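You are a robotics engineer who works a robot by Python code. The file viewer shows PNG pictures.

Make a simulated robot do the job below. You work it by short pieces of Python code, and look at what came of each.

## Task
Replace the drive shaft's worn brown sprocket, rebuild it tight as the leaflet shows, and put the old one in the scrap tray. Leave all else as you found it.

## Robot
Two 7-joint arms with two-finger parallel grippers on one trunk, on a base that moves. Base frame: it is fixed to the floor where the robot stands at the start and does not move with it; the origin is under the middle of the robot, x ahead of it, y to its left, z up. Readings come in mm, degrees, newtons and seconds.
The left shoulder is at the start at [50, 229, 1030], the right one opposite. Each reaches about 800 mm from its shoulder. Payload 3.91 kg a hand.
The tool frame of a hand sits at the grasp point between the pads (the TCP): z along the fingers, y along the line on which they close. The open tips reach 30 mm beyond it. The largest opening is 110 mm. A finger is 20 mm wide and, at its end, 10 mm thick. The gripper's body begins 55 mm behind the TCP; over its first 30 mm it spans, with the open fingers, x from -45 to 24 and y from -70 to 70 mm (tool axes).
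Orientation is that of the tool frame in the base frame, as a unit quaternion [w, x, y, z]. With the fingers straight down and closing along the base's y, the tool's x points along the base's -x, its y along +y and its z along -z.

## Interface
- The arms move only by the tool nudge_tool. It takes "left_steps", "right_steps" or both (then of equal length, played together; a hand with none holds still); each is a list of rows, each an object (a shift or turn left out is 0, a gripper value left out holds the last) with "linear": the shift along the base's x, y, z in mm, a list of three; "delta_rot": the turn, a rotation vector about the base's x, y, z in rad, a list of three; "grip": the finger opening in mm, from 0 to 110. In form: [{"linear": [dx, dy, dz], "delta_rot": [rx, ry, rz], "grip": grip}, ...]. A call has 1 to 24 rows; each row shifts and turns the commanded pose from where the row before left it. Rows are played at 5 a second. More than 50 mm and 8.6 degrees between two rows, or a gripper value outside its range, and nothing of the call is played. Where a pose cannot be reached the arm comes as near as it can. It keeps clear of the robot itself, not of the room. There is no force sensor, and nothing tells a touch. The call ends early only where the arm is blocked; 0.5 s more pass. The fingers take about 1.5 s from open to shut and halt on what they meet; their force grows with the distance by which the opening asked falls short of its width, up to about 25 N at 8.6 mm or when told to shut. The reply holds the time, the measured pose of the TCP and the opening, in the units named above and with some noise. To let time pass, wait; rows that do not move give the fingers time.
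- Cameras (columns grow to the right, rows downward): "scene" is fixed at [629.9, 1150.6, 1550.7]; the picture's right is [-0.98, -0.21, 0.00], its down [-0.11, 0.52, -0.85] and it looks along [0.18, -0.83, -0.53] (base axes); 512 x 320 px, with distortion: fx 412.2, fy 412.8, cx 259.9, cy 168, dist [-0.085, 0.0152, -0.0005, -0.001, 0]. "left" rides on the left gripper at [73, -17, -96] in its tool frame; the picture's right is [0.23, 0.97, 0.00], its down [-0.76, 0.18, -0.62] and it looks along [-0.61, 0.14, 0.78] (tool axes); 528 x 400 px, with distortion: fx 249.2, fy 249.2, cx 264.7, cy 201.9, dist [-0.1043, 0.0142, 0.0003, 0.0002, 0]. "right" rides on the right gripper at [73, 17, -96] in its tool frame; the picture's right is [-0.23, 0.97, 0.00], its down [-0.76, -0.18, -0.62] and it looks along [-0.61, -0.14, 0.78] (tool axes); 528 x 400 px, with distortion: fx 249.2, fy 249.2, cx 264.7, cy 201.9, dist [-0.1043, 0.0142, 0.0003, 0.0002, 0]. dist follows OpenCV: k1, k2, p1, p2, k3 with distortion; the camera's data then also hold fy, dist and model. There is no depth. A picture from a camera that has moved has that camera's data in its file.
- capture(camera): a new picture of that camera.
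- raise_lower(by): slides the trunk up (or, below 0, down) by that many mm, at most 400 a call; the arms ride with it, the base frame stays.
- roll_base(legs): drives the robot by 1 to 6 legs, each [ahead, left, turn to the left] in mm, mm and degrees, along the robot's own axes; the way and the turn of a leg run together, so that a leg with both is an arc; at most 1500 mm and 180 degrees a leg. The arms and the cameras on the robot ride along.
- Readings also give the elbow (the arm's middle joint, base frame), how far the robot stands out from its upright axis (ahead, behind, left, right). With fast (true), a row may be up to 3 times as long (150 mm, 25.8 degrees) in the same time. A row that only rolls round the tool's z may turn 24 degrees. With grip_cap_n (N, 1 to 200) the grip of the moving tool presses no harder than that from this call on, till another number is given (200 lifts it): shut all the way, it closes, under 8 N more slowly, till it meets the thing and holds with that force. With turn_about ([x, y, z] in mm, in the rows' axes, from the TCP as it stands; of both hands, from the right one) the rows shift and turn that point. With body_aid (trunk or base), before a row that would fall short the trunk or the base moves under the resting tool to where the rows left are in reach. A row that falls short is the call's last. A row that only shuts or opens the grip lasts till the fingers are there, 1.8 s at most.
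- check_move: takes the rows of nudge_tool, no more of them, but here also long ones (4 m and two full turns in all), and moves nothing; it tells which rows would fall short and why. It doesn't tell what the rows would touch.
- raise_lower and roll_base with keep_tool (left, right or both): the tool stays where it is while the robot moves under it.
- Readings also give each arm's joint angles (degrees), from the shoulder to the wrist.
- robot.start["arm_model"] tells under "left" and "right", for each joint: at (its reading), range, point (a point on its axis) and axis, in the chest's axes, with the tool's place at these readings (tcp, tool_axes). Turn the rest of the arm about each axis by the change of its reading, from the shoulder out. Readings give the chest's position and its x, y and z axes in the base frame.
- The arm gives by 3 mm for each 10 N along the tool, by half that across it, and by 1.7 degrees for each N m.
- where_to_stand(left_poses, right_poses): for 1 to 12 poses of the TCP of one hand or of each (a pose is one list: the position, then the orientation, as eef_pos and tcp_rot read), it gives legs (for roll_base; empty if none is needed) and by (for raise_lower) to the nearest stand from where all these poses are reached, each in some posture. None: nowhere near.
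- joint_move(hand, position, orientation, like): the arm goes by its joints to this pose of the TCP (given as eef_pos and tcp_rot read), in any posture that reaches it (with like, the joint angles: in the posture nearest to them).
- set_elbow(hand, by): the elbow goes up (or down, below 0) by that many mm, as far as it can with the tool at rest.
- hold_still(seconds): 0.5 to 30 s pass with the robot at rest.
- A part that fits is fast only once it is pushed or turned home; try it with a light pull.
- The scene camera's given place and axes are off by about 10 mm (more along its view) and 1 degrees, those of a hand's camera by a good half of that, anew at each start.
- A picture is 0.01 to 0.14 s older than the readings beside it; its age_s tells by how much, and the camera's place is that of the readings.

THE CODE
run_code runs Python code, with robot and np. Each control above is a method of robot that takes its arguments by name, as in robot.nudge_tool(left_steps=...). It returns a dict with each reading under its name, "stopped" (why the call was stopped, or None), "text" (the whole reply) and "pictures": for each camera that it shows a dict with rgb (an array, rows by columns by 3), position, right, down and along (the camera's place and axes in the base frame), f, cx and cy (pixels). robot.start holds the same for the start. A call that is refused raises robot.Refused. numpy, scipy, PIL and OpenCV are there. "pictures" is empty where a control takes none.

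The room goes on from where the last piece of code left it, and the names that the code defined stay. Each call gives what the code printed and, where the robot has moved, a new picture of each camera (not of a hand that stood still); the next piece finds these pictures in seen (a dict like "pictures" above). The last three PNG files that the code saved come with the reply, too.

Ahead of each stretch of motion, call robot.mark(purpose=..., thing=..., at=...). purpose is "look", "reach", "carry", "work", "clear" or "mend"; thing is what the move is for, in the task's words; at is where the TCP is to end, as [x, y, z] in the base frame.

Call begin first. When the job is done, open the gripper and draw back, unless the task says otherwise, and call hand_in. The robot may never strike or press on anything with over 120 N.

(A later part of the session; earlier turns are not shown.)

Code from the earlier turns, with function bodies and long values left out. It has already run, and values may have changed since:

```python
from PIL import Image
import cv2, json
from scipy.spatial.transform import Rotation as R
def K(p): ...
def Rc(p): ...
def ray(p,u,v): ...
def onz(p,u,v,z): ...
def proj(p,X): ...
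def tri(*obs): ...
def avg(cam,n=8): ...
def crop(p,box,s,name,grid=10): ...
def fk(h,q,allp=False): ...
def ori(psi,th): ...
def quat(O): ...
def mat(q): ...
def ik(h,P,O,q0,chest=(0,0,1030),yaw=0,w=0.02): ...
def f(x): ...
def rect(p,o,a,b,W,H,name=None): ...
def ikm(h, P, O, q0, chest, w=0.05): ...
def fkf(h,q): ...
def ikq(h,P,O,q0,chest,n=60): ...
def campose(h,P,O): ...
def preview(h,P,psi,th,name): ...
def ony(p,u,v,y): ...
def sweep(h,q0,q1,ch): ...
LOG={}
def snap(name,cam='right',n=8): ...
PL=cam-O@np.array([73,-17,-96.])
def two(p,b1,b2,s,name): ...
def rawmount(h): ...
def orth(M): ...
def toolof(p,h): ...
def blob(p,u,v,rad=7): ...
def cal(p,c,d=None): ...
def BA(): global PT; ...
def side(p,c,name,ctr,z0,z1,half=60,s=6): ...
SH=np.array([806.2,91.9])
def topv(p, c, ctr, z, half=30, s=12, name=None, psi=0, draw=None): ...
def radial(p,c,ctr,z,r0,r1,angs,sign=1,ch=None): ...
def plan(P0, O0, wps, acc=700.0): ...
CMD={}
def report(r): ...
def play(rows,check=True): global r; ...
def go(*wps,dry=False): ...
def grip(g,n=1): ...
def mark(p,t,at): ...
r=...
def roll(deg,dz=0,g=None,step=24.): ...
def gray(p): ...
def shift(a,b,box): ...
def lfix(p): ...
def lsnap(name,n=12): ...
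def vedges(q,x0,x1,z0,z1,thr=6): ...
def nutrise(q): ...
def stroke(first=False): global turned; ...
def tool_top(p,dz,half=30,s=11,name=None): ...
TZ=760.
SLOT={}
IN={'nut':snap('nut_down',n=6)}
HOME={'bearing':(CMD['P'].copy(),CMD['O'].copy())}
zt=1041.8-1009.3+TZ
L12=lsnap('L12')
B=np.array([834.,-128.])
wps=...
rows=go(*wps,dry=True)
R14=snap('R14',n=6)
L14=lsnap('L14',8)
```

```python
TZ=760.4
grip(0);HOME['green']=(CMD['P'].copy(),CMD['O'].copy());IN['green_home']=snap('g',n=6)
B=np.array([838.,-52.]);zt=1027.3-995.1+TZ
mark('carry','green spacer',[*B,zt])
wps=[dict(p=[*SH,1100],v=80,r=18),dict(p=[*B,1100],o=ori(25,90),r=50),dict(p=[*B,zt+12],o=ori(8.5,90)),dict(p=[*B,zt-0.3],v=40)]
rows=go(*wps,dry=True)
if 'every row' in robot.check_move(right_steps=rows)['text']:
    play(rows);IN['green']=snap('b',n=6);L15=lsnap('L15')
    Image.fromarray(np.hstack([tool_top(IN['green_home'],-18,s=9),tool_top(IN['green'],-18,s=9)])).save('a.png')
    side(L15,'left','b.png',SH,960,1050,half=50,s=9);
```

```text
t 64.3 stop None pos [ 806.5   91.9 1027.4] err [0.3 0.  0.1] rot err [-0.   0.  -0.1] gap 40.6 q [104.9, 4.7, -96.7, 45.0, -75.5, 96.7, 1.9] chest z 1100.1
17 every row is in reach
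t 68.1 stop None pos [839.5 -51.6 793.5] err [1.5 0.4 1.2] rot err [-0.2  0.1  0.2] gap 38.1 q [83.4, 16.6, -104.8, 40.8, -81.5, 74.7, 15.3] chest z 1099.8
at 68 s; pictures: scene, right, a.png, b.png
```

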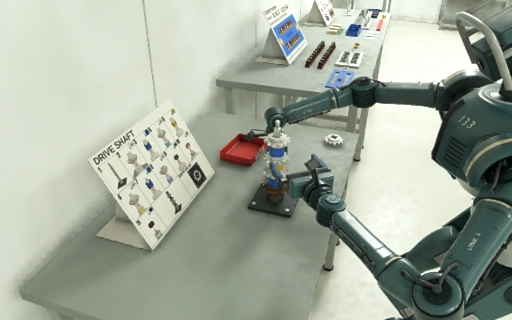

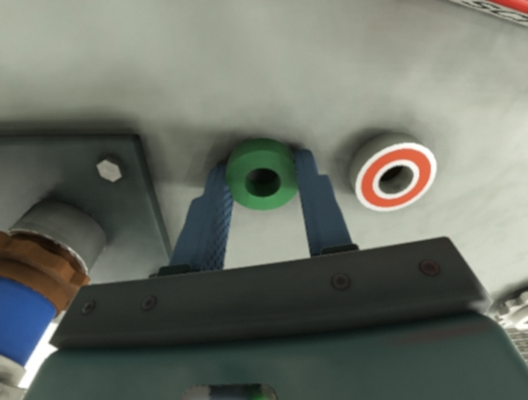

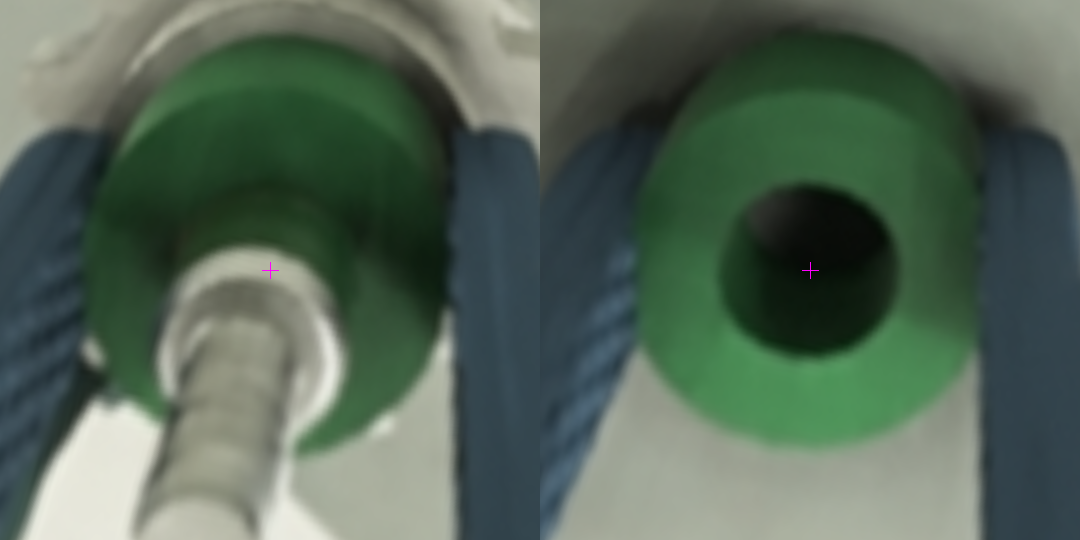

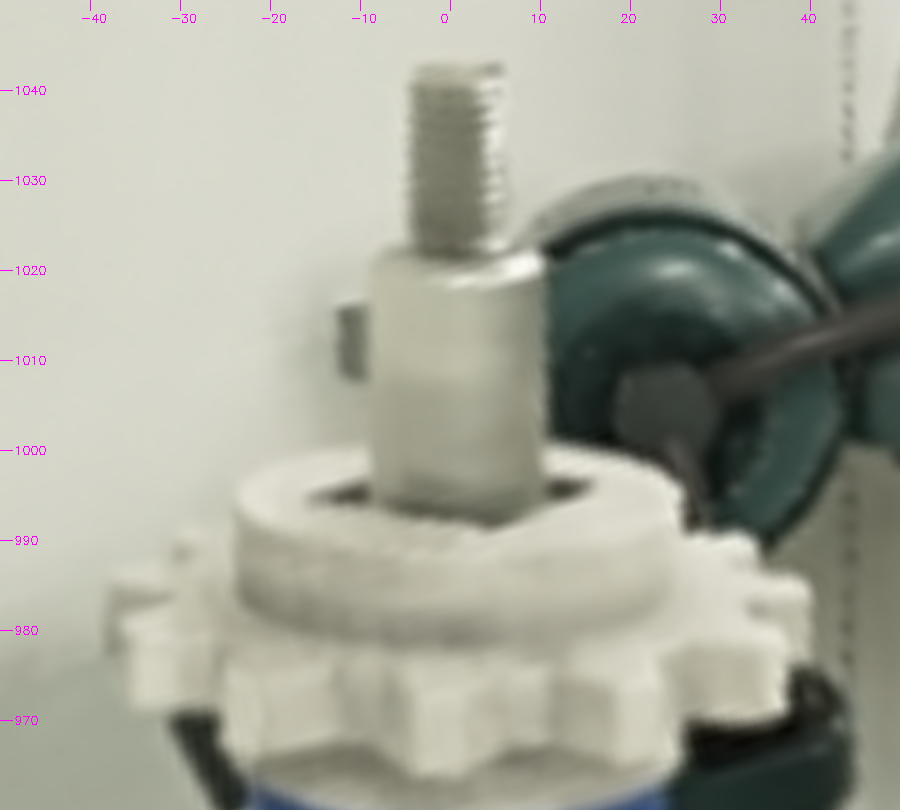

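```python
SLOT['green']=(CMD['P'].copy(),CMD['O'].copy())
def boxpts(x,y,z,st=7):
    g=[np.linspace(a,b,max(2,int(np.ceil((b-a)/st))+1)) for a,b in(x,y,z)];M=np.stack(np.meshgrid(*g,indexing='ij'),-1)
    m=np.ones(M.shape[:3],bool);m[1:-1,1:-1,1:-1]=False;return M[m]
BODY=np.vstack([boxpts((-24,24),(-70,70),(-115,-55)),boxpts((-47,-24),(-35,35),(-100,-56)),boxpts((-45,45),(-45,45),(-235,-115),15),boxpts((24,92),(-8,42),(-125,-82))])
def hand(g): return np.vstack([BODY]+[boxpts((-10,10),tuple(sorted((s*g/2,s*(g/2+w)))),zz,5) for s in(1,-1) for w,zz in((11,(0,30)),(16,(-55,0)))])
# stack, bottom up: name, z0, z1, radius
STACK=[['brown',798.5,826.5,37],['blue1',826.5,858.5,22.5],['S2',858.5,886.5,39],['yellow',886.5,907.5,22.5],['S3',907.5,935.5,39],['blue2',935.5,967.3,22.5],['S4',967.3,995.1,39],['green',995.1,1009.3,20.5],['bearing',1009.3,1023.5,23],['nut',1023.5,1042,21]]
DIM={s[0]:s[1:] for s in STACK};DIM['new']=DIM['brown'][:2]+[39]
WHERE={n:(*SH,DIM[n][0]) for n in DIM};WHERE.update(nut=(678,38,TZ),bearing=(834,-128,TZ),green=(838,-52,TZ),new=(648,-340,TZ))
def cyls(n,x,y,z):
    h=DIM[n][1]-DIM[n][0];rr=DIM[n][2]
    return [(x,y,z,z+h,24.5),(x,y,z+10,z+18,rr)] if rr>30 else [(x,y,z,z+h,rr)]
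TRAY=np.array([983.,-195.]);TRAYA=-11.
def dists(X,skip=()):
    out={}
    def dc(x,y,z0,z1,rr):
        a=np.hypot(X[:,0]-x,X[:,1]-y)-rr;b=np.maximum(z0-X[:,2],X[:,2]-z1)
        return np.min(np.where((a<0)&(b<0),np.maximum(a,b),np.hypot(np.maximum(a,0),np.maximum(b,0))))
    def db(c,ang,hx,hy,z1):
        a=np.radians(ang);d=X[:,:2]-c;u=abs(d@[np.cos(a),np.sin(a)])-hx;v=abs(d@[-np.sin(a),np.cos(a)])-hy;w=X[:,2]-z1
        Q=np.c_[u,v,w];return np.min(np.linalg.norm(np.maximum(Q,0),axis=1)+np.minimum(Q.max(1),0))
    for n,w in WHERE.items():
        if n not in skip and w is not None: out[n]=min(dc(*c) for c in cyls(n,*w))
    if 'shaft' not in skip: out['shaft']=min(dc(*SH,770,993,16.5),dc(*SH,990,1022,10),dc(*SH,1020,1043,6),dc(*SH,770,798.5,27))
    out['plate']=db(SH,-6.5,69,69,776)
    if 'tray' not in skip: out['tray']=db(TRAY,TRAYA,66,84,792)
    out['bench']=X[:,2].min()-TZ
    return out
LH=PL+hand(110)*[1,-1,1]@ori(-58,-2).T
from scipy.spatial import cKDTree
LT=cKDTree(LH)
def clear(rows,g0,held=None,P=None,O=None,show=25):
    P=CMD['P'].copy() if P is None else P.copy();O=CMD['O'].copy() if O is None else O.copy();g=g0;best={}
    if held:
        n,off=held;h=DIM[n][1]-DIM[n][0];a=np.linspace(0,6.28,24)
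        HP=np.vstack([np.c_[x+rr*np.cos(a),y+rr*np.sin(a),np.full(24,zz)] for x,y,z0,z1,rr in cyls(n,*off) for zz in(z0,z1)]);HP=(HP-P)@O
    for i,w in enumerate(rows):
        for k in range(4):
            P=P+np.array(w.get('linear',[0,0,0]))/4;O=R.from_rotvec(np.array(w.get('delta_rot',[0,0,0]))/4).as_matrix()@O
            if 'grip' in w and not held: g+=np.clip(w['grip']-g,-3.5,3.5)
            X=P+hand(g)@O.T;d=dists(X,(held[0],) if held else());d['left hand']=LT.query(X[::3])[0].min()
            if held:
                for kk,v in dists(P+HP@O.T,(held[0],)).items(): d['load-'+kk]=v
            for kk,v in d.items():
                if v<best.get(kk,(1e9,))[0]: best[kk]=(round(float(v),1),i)
    print(len(rows),'rows; clearances',{k:v for k,v in best.items() if v[0]<show})
    return best
TH=26.
def gp(xy,zc,a,psi):
    O=ori(psi,TH);return np.r_[xy,zc]-a*O[:,2],O
U=lambda psi:np.array([np.cos(np.radians(psi)),np.sin(np.radians(psi)),0])
G,OG=gp(SH,967.3+19.5,12,38.5)
wps=[dict(p=[838,-52,830],r=20),dict(p=[770,-70,960],o=ori(25,55),r=50,g=94),dict(p=G-70*U(38.5)+[0,0,15],o=OG,r=30),dict(p=G,v=120)]
rows=go(*wps,dry=True);clear(rows,54);
```

```text
15 every row is in reach
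15 rows; clearances {'S4': (8.0, 13), 'green': (6.5, 0), 'bearing': (13.9, 0), 'bench': (5.1, 0)}
at 68 s; pictures: scene
```

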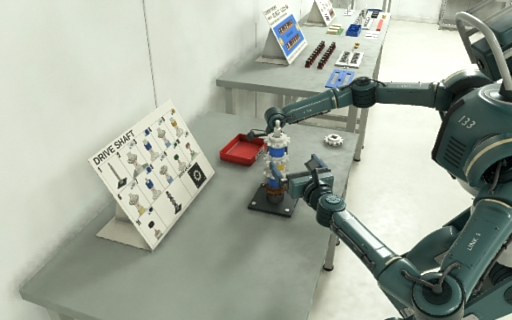

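```python
mark('clear','green spacer',[838,-52,830]);grip(54);IN['green_free']=snap('b',n=4)
mark('reach','top white sprocket',G)
play(rows)
R16=snap('R16',n=8);L16=lsnap('L16',8)
def cmdcam(p):
    # the hand camera's picture, placed by the commanded pose instead of the noisy reading
    t,M=rawmount('right');q=dict(p);q['position']=CMD['P']+CMD['O']@t;q['right'],q['down'],q['along']=(CMD['O']@M).T;return q
def rsnap(name,n=8): return cmdcam(snap(name,'right',n))
R16=cmdcam(R16)
Image.fromarray(np.hstack([topv(R16,'right',SH,995.1,half=50,s=6,psi=38.5,draw=[24.5]),topv(R16,'right',SH,985.3,half=50,s=6,psi=38.5,draw=[39])])).save('a.png')
side(L16,'left','b.png',SH,940,1050,half=70,s=7);
```

```text
t 68.9 stop None pos [838.7 -51.7 791.8] err [ 0.7  0.3 -0.5] rot err [-0.1 -0.2 -0. ] gap 54.0 q [83.5, 17.2, -104.9, 42.0, -81.8, 73.9, 15.9] chest z 1099.7
t 72.4 stop None pos [797.5  85.1 993.2] err [-0.3 -0.1  1.1] rot err [-0.2  0.1 -0.3] gap 94.3 q [90.6, 42.7, -95.0, 105.1, -135.1, 31.6, 50.8] chest z 1099.7
at 72 s; pictures: scene, right, a.png, b.png
```

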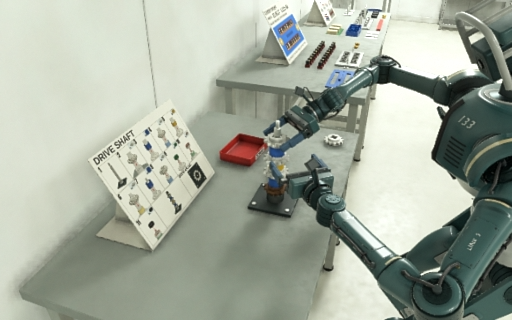

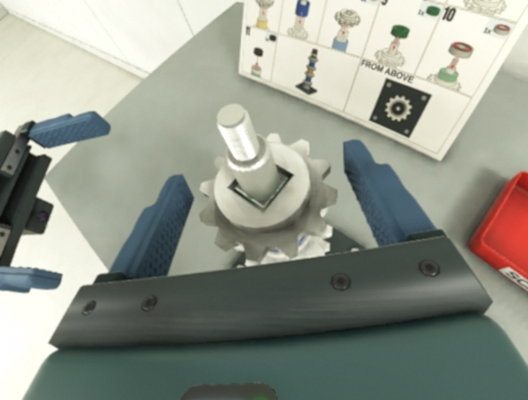

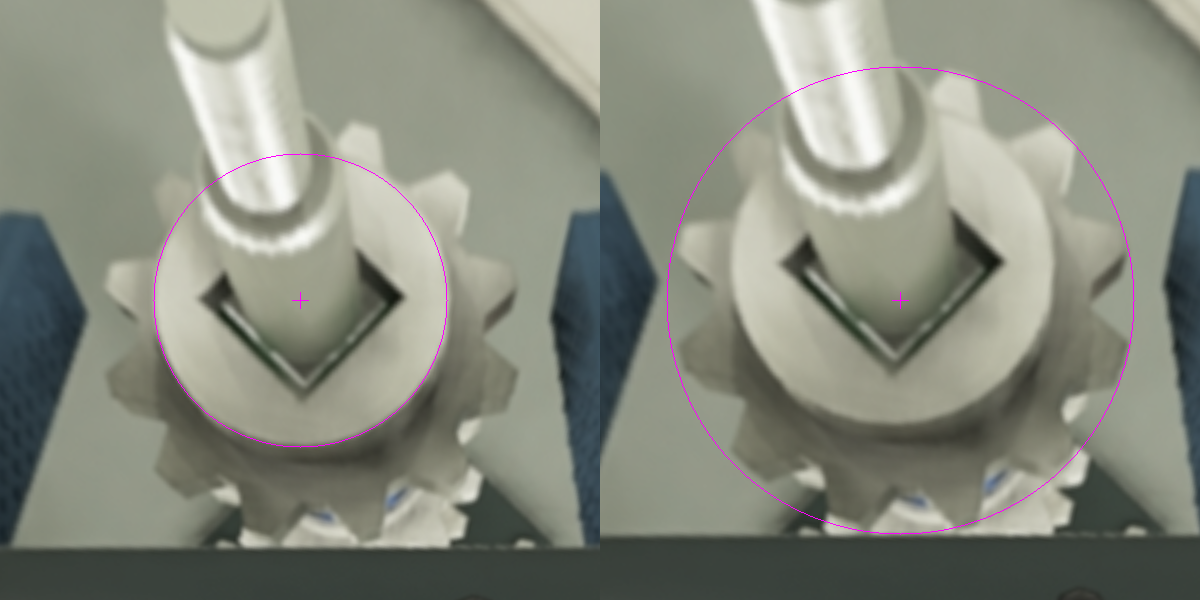

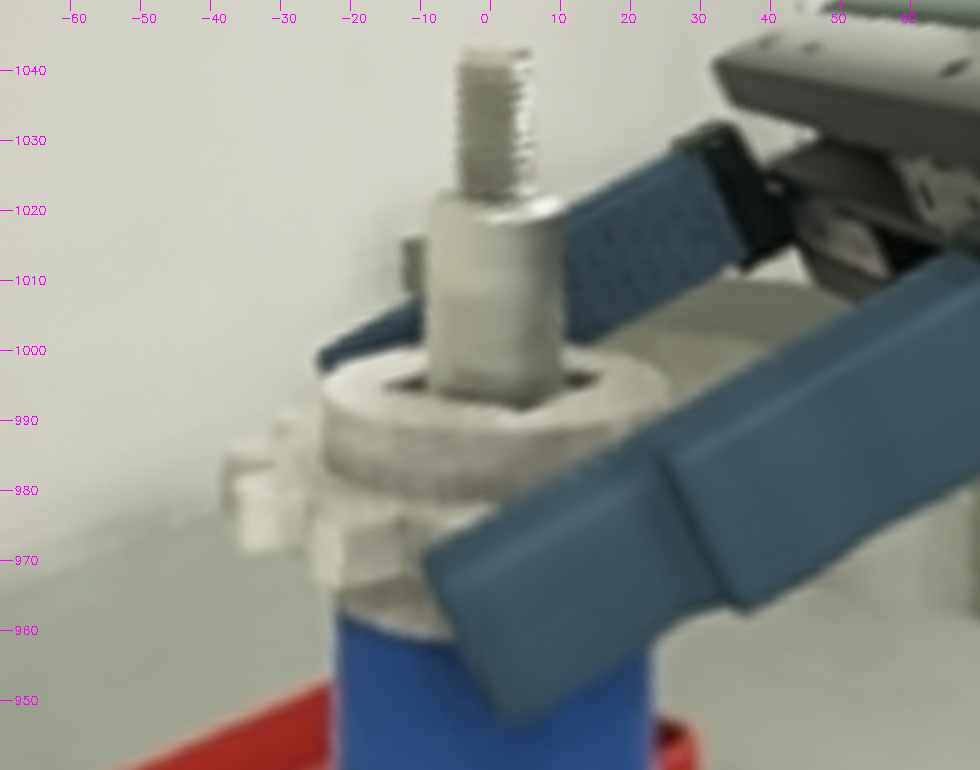

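```python
PLACE=dict(S4=(822,-222,38.5),blue2=(828,-325,8.5),S3=(755,-70,38.5),yellow=(735,-165,38.5),S2=(660,-75,38.5),blue1=(650,-190,38.5))
GRIP={n:(19.5,12,94) for n in('S4','S3','S2','brown','new')};GRIP.update(blue2=(19,20,60),blue1=(19,20,60),yellow=(16,20,60))
def carry_off(n):
    x,y,psi=PLACE[n];hc,a,g=GRIP[n];T,OT=gp((x,y),TZ+hc,a,psi)
    top=CMD['P']+[0,0,1043+30-DIM[n][0]]
    mid=T.copy();mid[2]=top[2]
    wps=[dict(p=top,v=130,r=22),dict(p=mid,o=OT,r=min(120,np.linalg.norm(mid-top)-70)),dict(p=T+[0,0,12]),dict(p=T-[0,0,.2],v=45)]
    rows,_,_=plan(CMD['P'],CMD['O'],wps);return rows,T
def inhand(n,p,s=6,half=50):
    hc,a,g=GRIP[n];h=DIM[n][1]-DIM[n][0];C=CMD['P']+a*CMD['O'][:,2];psi=np.degrees(np.arctan2(CMD['O'][1,0],CMD['O'][0,0]))
    return topv(p,'right',C[:2],C[2]-hc+h,half=half,s=s,psi=psi,draw=[24.5 if DIM[n][2]>30 else 22.5])
grip(0);HOME['S4']=(CMD['P'].copy(),CMD['O'].copy());IN['S4_home']=rsnap('x',6);V0=inhand('S4',IN['S4_home'])
rows,T=carry_off('S4');clear(rows,76,held=('S4',WHERE['S4']));print(robot.check_move(right_steps=rows)['text'])
```

```text
t 73.5 stop None pos [797.8  85.3 993.1] err [0.  0.1 1. ] rot err [-0.2  0.2 -0.2] gap 75.3 q [90.5, 42.7, -94.9, 105.1, -135.1, 31.6, 50.9] chest z 1099.7
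19 rows; clearances {'blue2': (18.2, 0), 'shaft': (21.5, 0), 'bench': (2.4, 18), 'load-blue2': (3.9, 0), 'load-shaft': (8.0, 1), 'load-bench': (-0.2, 18)}
every row is in reach
at 74 s; pictures: scene, right
```

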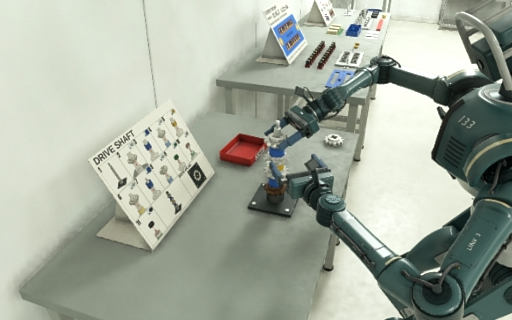

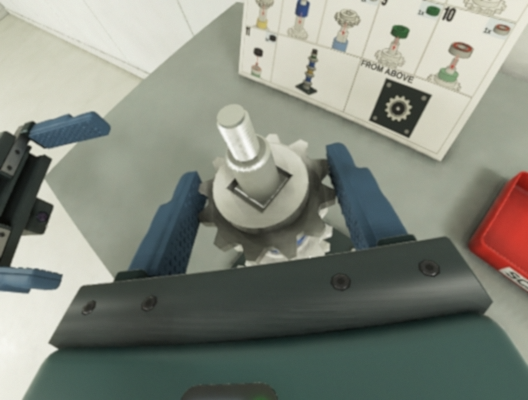

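```python
mark('carry','top white sprocket',T)
play(rows);IN['S4']=rsnap('x',6);L17=lsnap('L17')
Image.fromarray(np.hstack([V0,inhand('S4',IN['S4'])])).save('a.png')
side(L17,'left','b.png',SH,930,1050,half=50,s=8);
```

```text
t 77.7 stop None pos [ 813.8 -229.2  785.2] err [ 0.2 -0.5  0.2] rot err [-0.2  0.2 -0.2] gap 75.3 q [50.6, 59.0, -72.6, 64.3, -22.3, 30.7, -93.0] chest z 1099.7
at 78 s; pictures: scene, right, a.png, b.png
```

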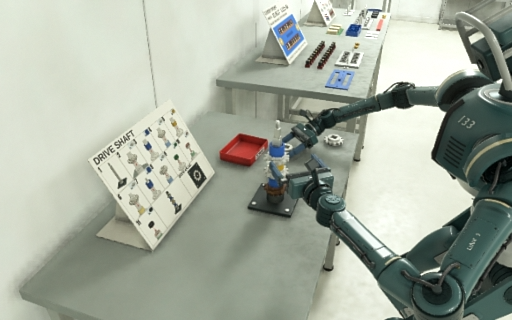

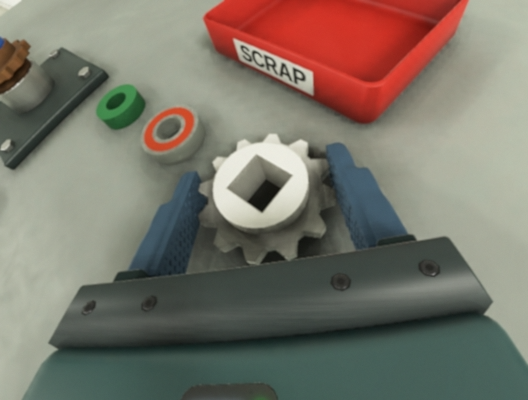

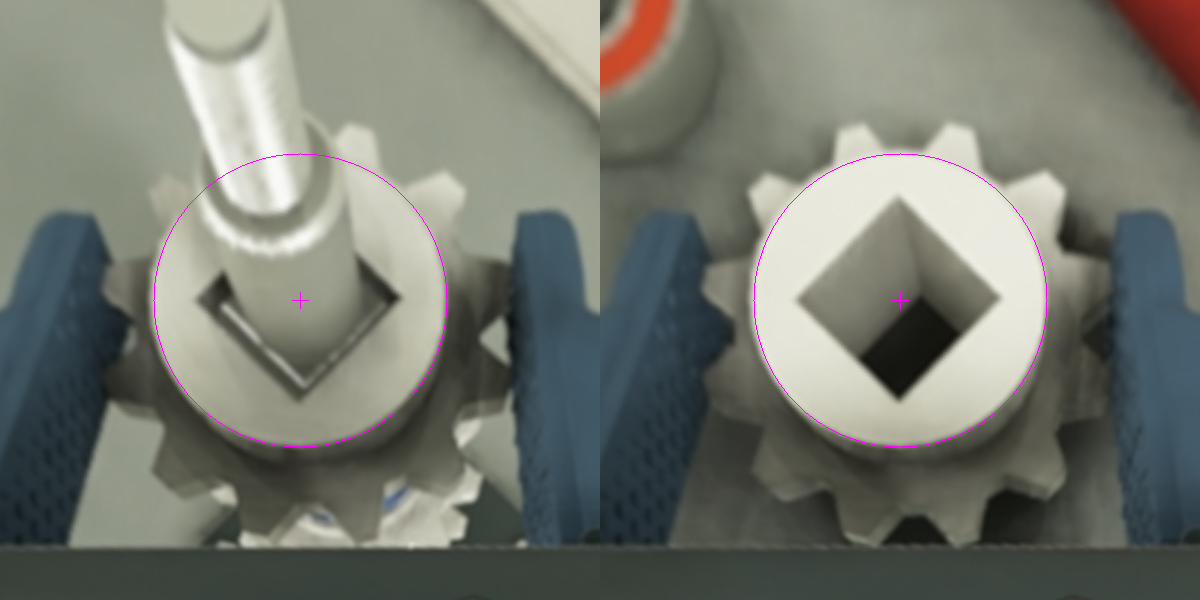

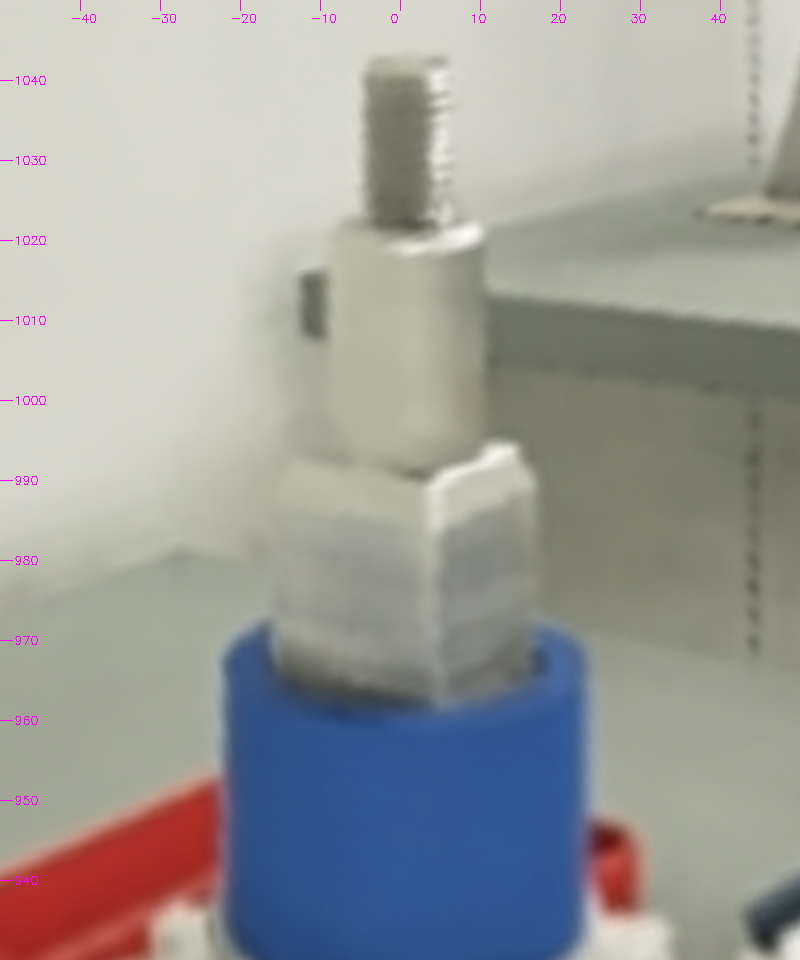

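```python
q=cal(IN['S4'],'right')
print('tray corner bottom',onz(q,363,123,TZ),'rim',onz(q,372,86,790),onz(q,204,18,790))
def release(n,label):
    x,y,psi=PLACE[n];SLOT[n]=(CMD['P'].copy(),CMD['O'].copy());WHERE[n]=(x,y,TZ)
    mark('clear',label,CMD['P']+[0,0,50]);grip(GRIP[n][2]);IN[n+'_free']=rsnap('x',4);return inhand(n,IN[n+'_free'])
def to_shaft(n):
    hc,a,g=GRIP[n];G,OG=gp(SH,DIM[n][0]+hc,a,38.5);psi=np.degrees(np.arctan2(CMD['O'][1,0],CMD['O'][0,0]))
    up_=CMD['P']+[0,0,55]-12*U(psi)
    wps=[dict(p=up_,r=20),dict(p=G-85*U(38.5)+[0,0,14],o=OG,r=45,g=g),dict(p=G,v=130)]
    rows,_,_=plan(CMD['P'],CMD['O'],wps);return rows,G
def ok(rows):
    t=robot.check_move(right_steps=rows[:24])['text']
    if 'every row is in reach' not in t: print(t);raise RuntimeError('reach')
def safe(best,allow,m=6):
    bad={k:v for k,v in best.items() if v[0]<m and k not in allow}
    if bad: raise RuntimeError(str(bad))
V1=release('S4','top white sprocket')
rows,G=to_shaft('blue2');safe(clear(rows,94),('bench',));ok(rows)
mark('reach','upper blue spacer',G);play(rows)
p=rsnap('x',6)
Image.fromarray(np.hstack([V1,inhand('blue2',p)])).save('a.png')
```

```text
tray corner bottom [ 901.6 -246.8  760.4] rim [ 903.1 -247.2  790. ] [936.5 -87.  790. ]
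t 78.5 stop None pos [ 813.7 -229.2  785.3] err [ 0.1 -0.5  0.3] rot err [-0.2  0.2 -0.2] gap 94.3 q [50.6, 59.0, -72.6, 64.3, -22.3, 30.8, -93.0] chest z 1099.7
13 rows; clearances {'S3': (8.1, 12), 'blue2': (7.5, 12), 'S4': (8.0, 0), 'shaft': (13.5, 12), 'bench': (5.6, 0)}
t 81.9 stop None pos [791.5  81.2 962.9] err [-0.6  0.5 -0.4] rot err [ 0.1 -0.1  0.1] gap 60.0 q [115.9, 32.8, -134.4, 105.9, 0.6, -19.6, -64.3] chest z 1099.8
at 82 s; pictures: scene, right, a.png
```

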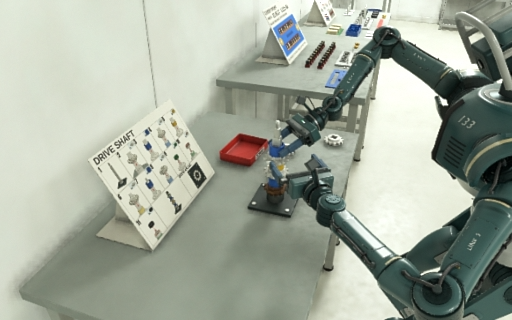

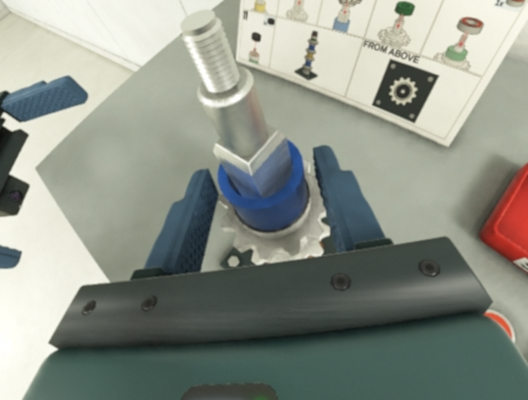

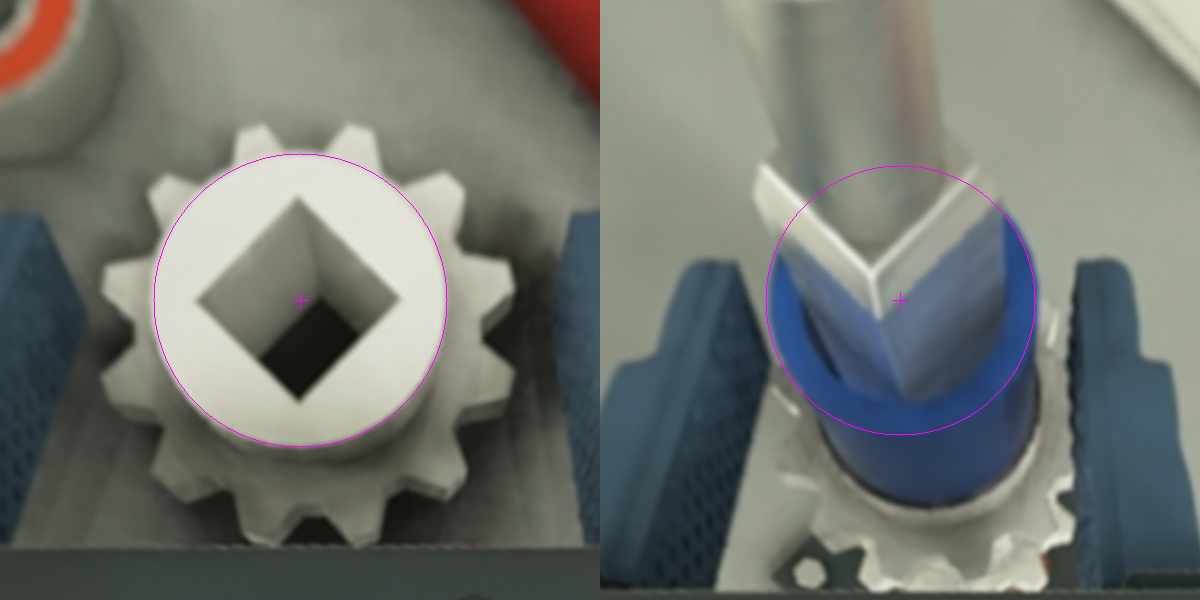

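```python
TRAY=np.array([983.,-180.]);TRAYA=-12.
def take_off(n,label):
    grip(0);HOME[n]=(CMD['P'].copy(),CMD['O'].copy());IN[n+'_home']=rsnap('x',6);V0=inhand(n,IN[n+'_home'])
    g=r['right_finger_gap'];assert abs(g-(75.5 if DIM[n][2]>30 else 44))<3.5,g
    rows,T=carry_off(n);b=clear(rows,g,held=(n,WHERE[n]));safe(b,('bench','load-bench','load-shaft')+tuple('load-'+k for k,w in WHERE.items() if w and abs(w[0]-SH[0])<1));ok(rows)
    mark('carry',label,T);play(rows);IN[n]=rsnap('x',6);return V0,inhand(n,IN[n])
V=take_off('blue2','upper blue spacer');Image.fromarray(np.hstack(V)).save('a.png')
```

```text
t 83.0 stop None pos [791.5  81.1 962.9] err [-0.6  0.4 -0.4] rot err [ 0.1 -0.1  0.1] gap 44.8 q [115.9, 32.8, -134.4, 105.9, 0.5, -19.7, -64.3] chest z 1099.8
23 rows; clearances {'S3': (8.8, 0), 'new': (16.2, 22), 'shaft': (5.9, 0), 'bench': (5.4, 22), 'load-S3': (3.2, 0), 'load-shaft': (6.0, 2), 'load-bench': (-0.2, 22)}
Traceback (most recent call last):
  File "code48", line 8, in <module>
    V=take_off('blue2','upper blue spacer');Image.fromarray(np.hstack(V)).save('a.png')
  File "code48", line 6, in take_off
    rows,T=carry_off(n);b=clear(rows,g,held=(n,WHERE[n]));safe(b,('bench','load-bench','load-shaft')+tuple('load-'+k for k,w in WHERE.items() if w and abs(w[0]-SH[0])<1));ok(rows)
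                                                          ~~~~^^^^^^^^^^^^^^^^^^^^^^^^^^^^^^^^^^^^^^^^^^^^^^^^^^^^^^^^^^^^^^^^^^^^^^^^^^^^^^^^^^^^^^^^^^^^^^^^^^^^^^^^^^^^
  File "code47", line 17, in safe
    if bad: raise RuntimeError(str(bad))
            ^^^^^^^^^^^^^^^^^^^^^^^^^^^^
RuntimeError: {'shaft': (5.9, 0)}
at 83 s; pictures: scene, right
```

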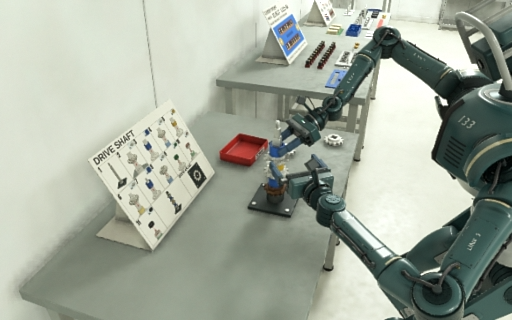

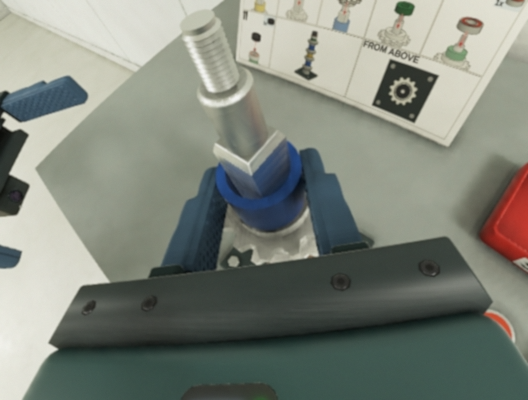

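```python
def take_off(n,label,close=True):
    if close: grip(0)
    HOME[n]=(CMD['P'].copy(),CMD['O'].copy());IN[n+'_home']=rsnap('x',6);V0=inhand(n,IN[n+'_home'])
    g=r['right_finger_gap'];assert abs(g-(75 if DIM[n][2]>30 else 44))<3.5,g
    rows,T=carry_off(n);b=clear(rows,g,held=(n,WHERE[n]));safe(b,('bench','shaft','load-bench','load-shaft')+tuple('load-'+k for k,w in WHERE.items() if w and abs(w[0]-SH[0])<1));ok(rows)
    mark('carry',label,T);play(rows);IN[n]=rsnap('x',6);return V0,inhand(n,IN[n])
V=take_off('blue2','upper blue spacer',False);Image.fromarray(np.hstack(V)).save('a.png')
```

```text
23 rows; clearances {'S3': (8.8, 0), 'new': (16.2, 22), 'shaft': (5.9, 0), 'bench': (5.4, 22), 'load-S3': (3.2, 0), 'load-shaft': (6.0, 2), 'load-bench': (-0.2, 22)}
t 88.1 stop None pos [ 810.  -327.4  787.3] err [-0.2  0.3 -0.7] rot err [-0.1 -0.1 -0.2] gap 44.8 q [72.5, 65.8, -111.4, 71.7, 83.1, 12.1, -169.5] chest z 1103.8
at 88 s; pictures: scene, right, a.png
```

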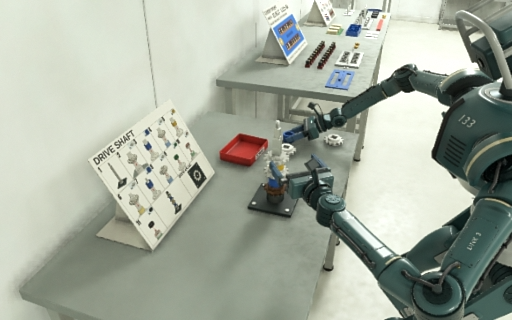

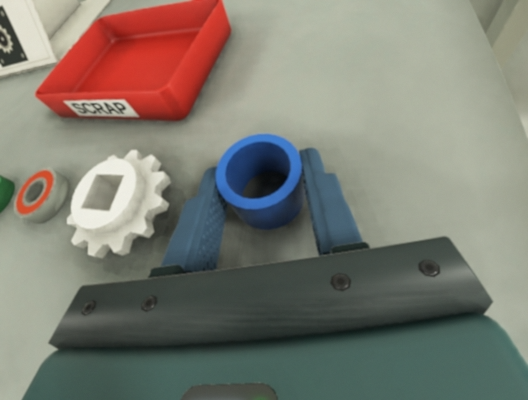

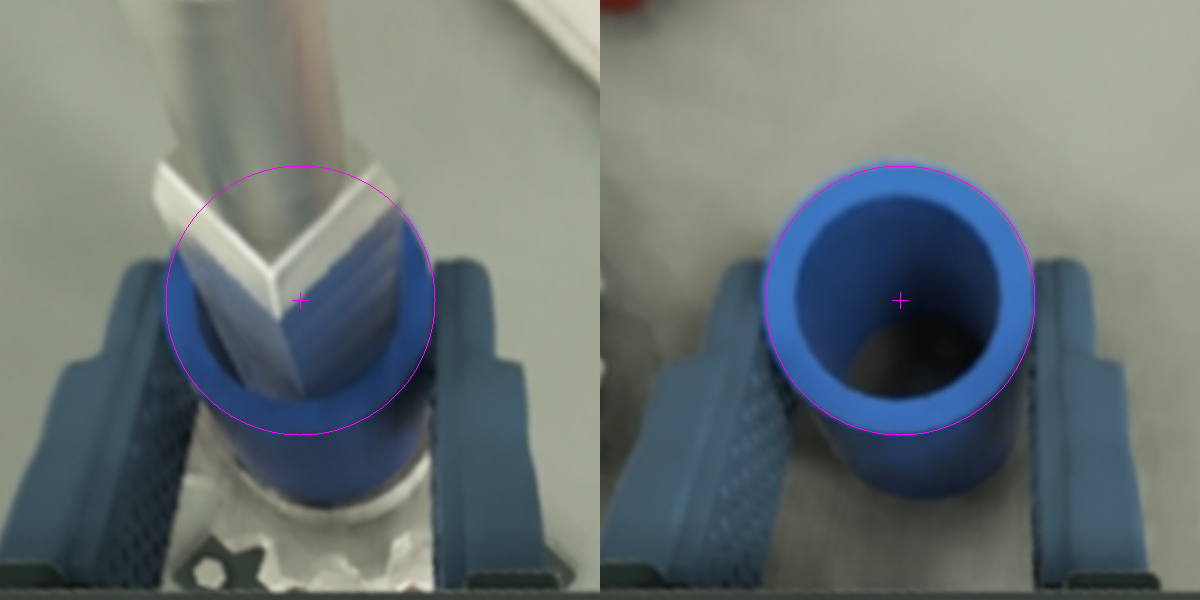

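```python
V1=release('blue2','upper blue spacer')
rows,G=to_shaft('S3');safe(clear(rows,60),('bench',));ok(rows)
mark('reach','middle white sprocket',G);play(rows)
p=rsnap('x',6)
Image.fromarray(np.hstack([V1,inhand('S3',p)])).save('a.png')
```

```text
t 88.7 stop None pos [ 810.1 -327.3  787.6] err [-0.1  0.4 -0.4] rot err [-0.1 -0.  -0.3] gap 60.0 q [72.6, 65.8, -111.5, 71.7, 83.1, 12.1, -169.4] chest z 1103.8
15 rows; clearances {'yellow': (24.9, 14), 'S3': (8.0, 13), 'blue2': (6.7, 1), 'S4': (22.8, 0), 'new': (18.8, 0), 'bench': (8.6, 0)}
t 93.2 stop None pos [797.6  84.7 931.1] err [-0.2 -0.5 -1.2] rot err [-0.  -0.1 -0.1] gap 94.0 q [59.5, 39.4, -65.8, 103.4, 40.5, -39.1, -149.3] chest z 1098.6
at 93 s; pictures: scene, right, a.png
```

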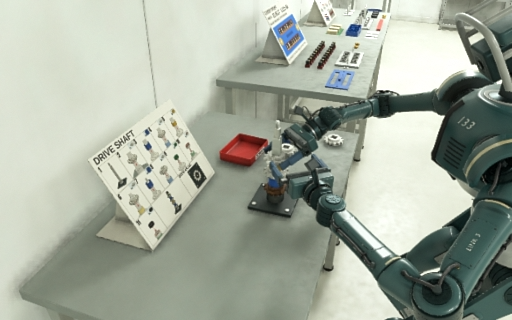

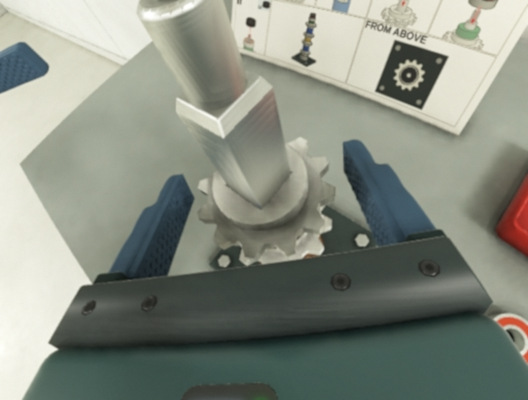

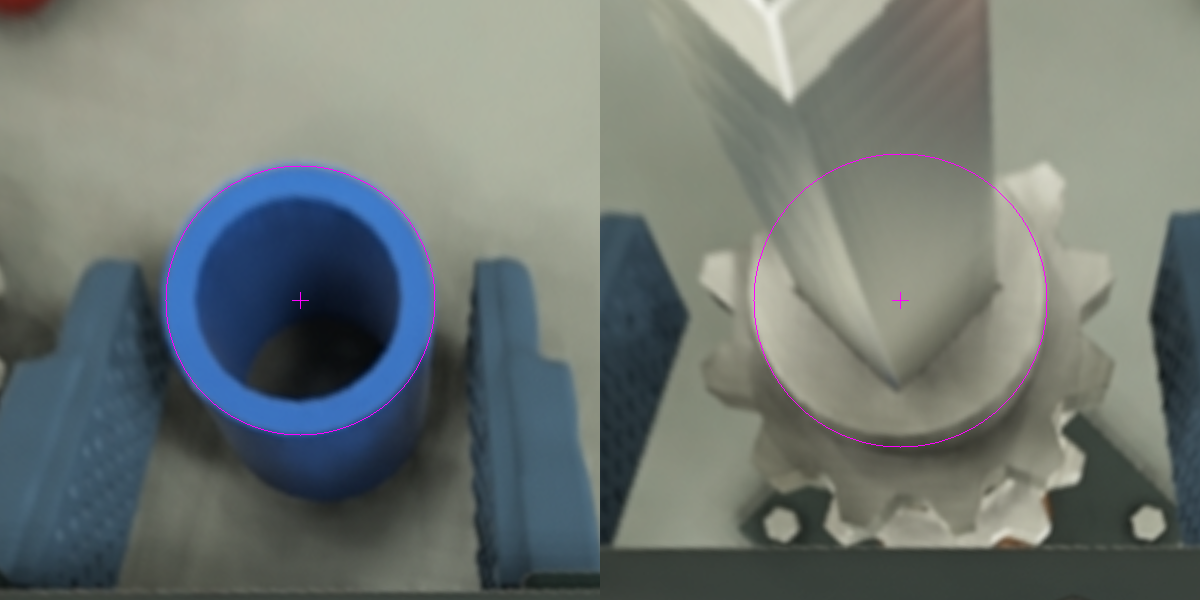

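```python
def side_ov(q,z0,z1,half=60,s=8,P=None,O=None,g=None):
    P=CMD['P'] if P is None else P;O=CMD['O'] if O is None else O;g=r['right_finger_gap'] if g is None else g
    im=side(q,'left',None,SH,z0,z1,half=half,s=s);c=cal(q,'left')['position'];d=np.r_[SH-c[:2],0];D=np.linalg.norm(d);d/=D;rt=np.array([d[1],-d[0],0])
    def px(X):
        k=D/((X-c)@d);Y=c+(X-c)*k;return int(round(((Y-np.r_[SH,0])@rt+half)*s)),int(round((z1-Y[2])*s))
    for y in(-g/2,-g/2-10,g/2):
        pts=[px(P+O@[x,y,z]) for x,z in((10,0),(10,29.5),(-10,29.5),(-10,0))]
        cv2.polylines(im,[np.array(pts,np.int32)],False,(255,255,0),1)
    return im
L18=lsnap('L18',8)
Image.fromarray(np.hstack([side_ov(L16,935,1025,half=45,s=7,P=HOME['S4'][0],O=HOME['S4'][1],g=94),side_ov(L18,875,965,half=45,s=7)])).save('a.png')
q=cal(p,'right')
for k in('NL','NR','FR'):
    u,v=proj(q,PT[k])[0];print(k,u,v,blob(p,u,v,8) if k!='NR' else '')
print(toolof(LOG['x'],'right')[0]-CMD['P'])
```

```text
NL 223.82297228281294 262.13380875810446 (np.float64(223.54), np.float64(260.75))
NR 300.9796373166608 328.7749027614881 
FR 361.8358713080869 241.97132686716049 (np.float64(361.71), np.float64(239.9))
[-1.2 -1.1 -1.7]
at 93 s; pictures: a.png
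```

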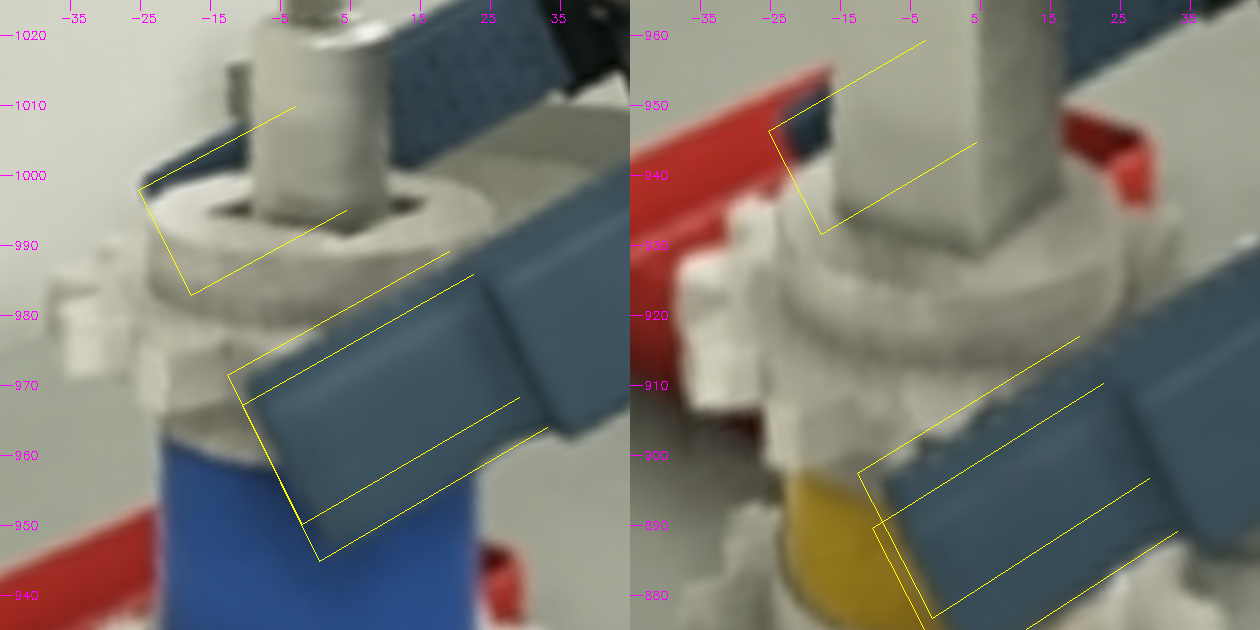

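```python
def fix_and_grip(d):
    d=np.array(d,float);CMD['P']=CMD['P']-d;play([{'linear':d.tolist()},{'grip':0.}])
fix_and_grip([.9,.8,1.1])
V=take_off('S3','middle white sprocket',False);Image.fromarray(np.hstack(V)).save('a.png')
```

```text
t 94.3 stop None pos [798.3  85.6 933.8] err [0.5 0.4 1.5] rot err [ 0.1 -0.  -0.2] gap 75.2 q [59.7, 39.1, -65.8, 103.2, 40.6, -39.3, -149.3] chest z 1098.6
19 rows; clearances {'yellow': (17.7, 0), 'bearing': (23.6, 18), 'shaft': (21.1, 0), 'bench': (2.4, 18), 'load-S2': (24.2, 0), 'load-yellow': (3.8, 0), 'load-shaft': (8.0, 3), 'load-bench': (-0.2, 18)}
t 98.5 stop None pos [747.4 -75.2 787.3] err [0.8 1.5 2.3] rot err [ 0.3 -0.1 -0.1] gap 75.0 q [49.0, 61.6, -80.3, 98.5, 39.0, -3.3, -152.1] chest z 1099.0
at 98 s; pictures: scene, right, a.png
```

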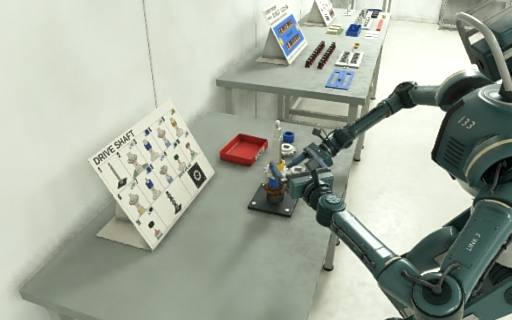

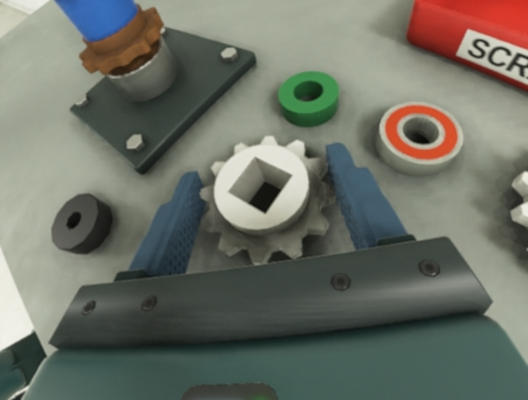

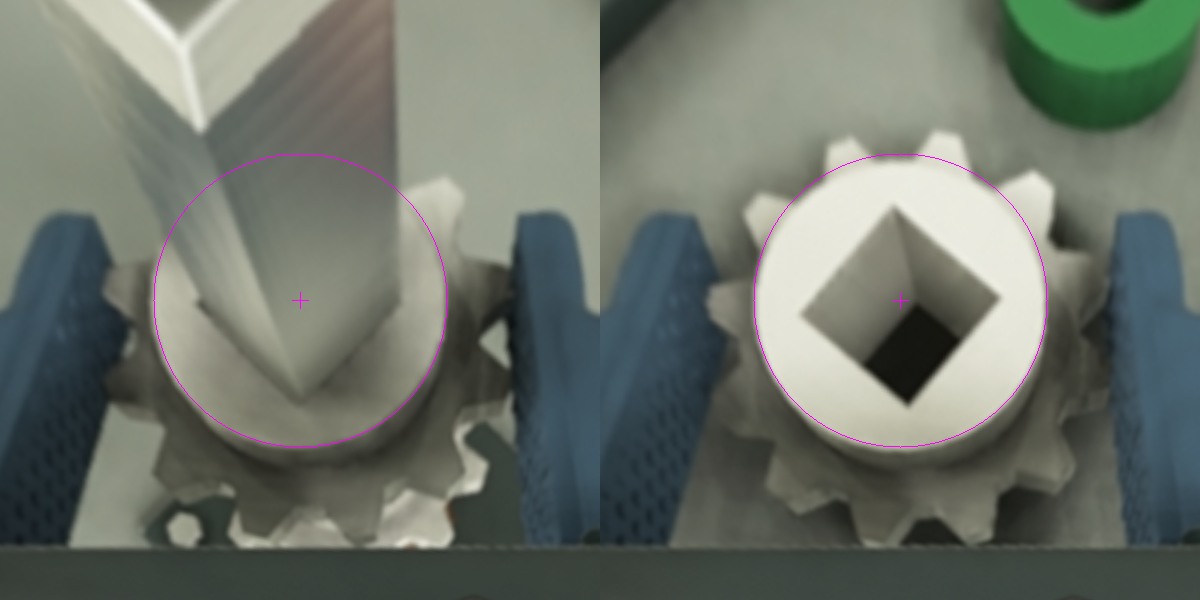

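```python
def carry_off(n):
    x,y,psi=PLACE[n];hc,a,g=GRIP[n];T,OT=gp((x,y),TZ+hc,a,psi)
    top=CMD['P']+[0,0,1043+36-DIM[n][0]];sq=CMD['P']+[0,0,1000-DIM[n][0]]
    mid=T.copy();mid[2]=top[2]
    wps=[dict(p=sq,v=80 if DIM[n][2]>30 else 100),dict(p=top,v=130,r=22),dict(p=mid,o=OT,r=min(120,np.linalg.norm(mid-top)-70)),dict(p=T+[0,0,12]),dict(p=T-[0,0,.2],v=45)]
    rows,_,_=plan(CMD['P'],CMD['O'],wps);return rows,T
V1=release('S3','middle white sprocket')
rows,G=to_shaft('yellow');safe(clear(rows,94),('bench',));ok(rows)
mark('reach','yellow spacer',G);play(rows)
p=rsnap('x',6);L19=lsnap('L19',8)
Image.fromarray(np.hstack([V1,inhand('yellow',p)])).save('a.png');Image.fromarray(side_ov(L19,850,950,half=50,s=7)).save('b.png')
```

```text
t 99.2 stop None pos [747.  -75.7 786.8] err [0.4 1.  1.8] rot err [ 0.2 -0.2 -0.1] gap 94.1 q [48.9, 61.7, -80.2, 98.6, 38.9, -3.2, -152.1] chest z 1099.0
9 rows; clearances {'S2': (6.4, 8), 'yellow': (7.5, 8), 'S3': (8.0, 0), 'bearing': (15.0, 0), 'shaft': (13.5, 8), 'bench': (5.6, 0)}
t 101.5 stop None pos [793.   80.5 912.1] err [ 0.9 -0.2  0.8] rot err [ 0.1 -0.1 -0. ] gap 60.0 q [65.9, 42.1, -78.1, 103.3, 34.9, -32.6, -138.1] chest z 1099.3
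at 101 s; pictures: scene, right, a.png, b.png
```

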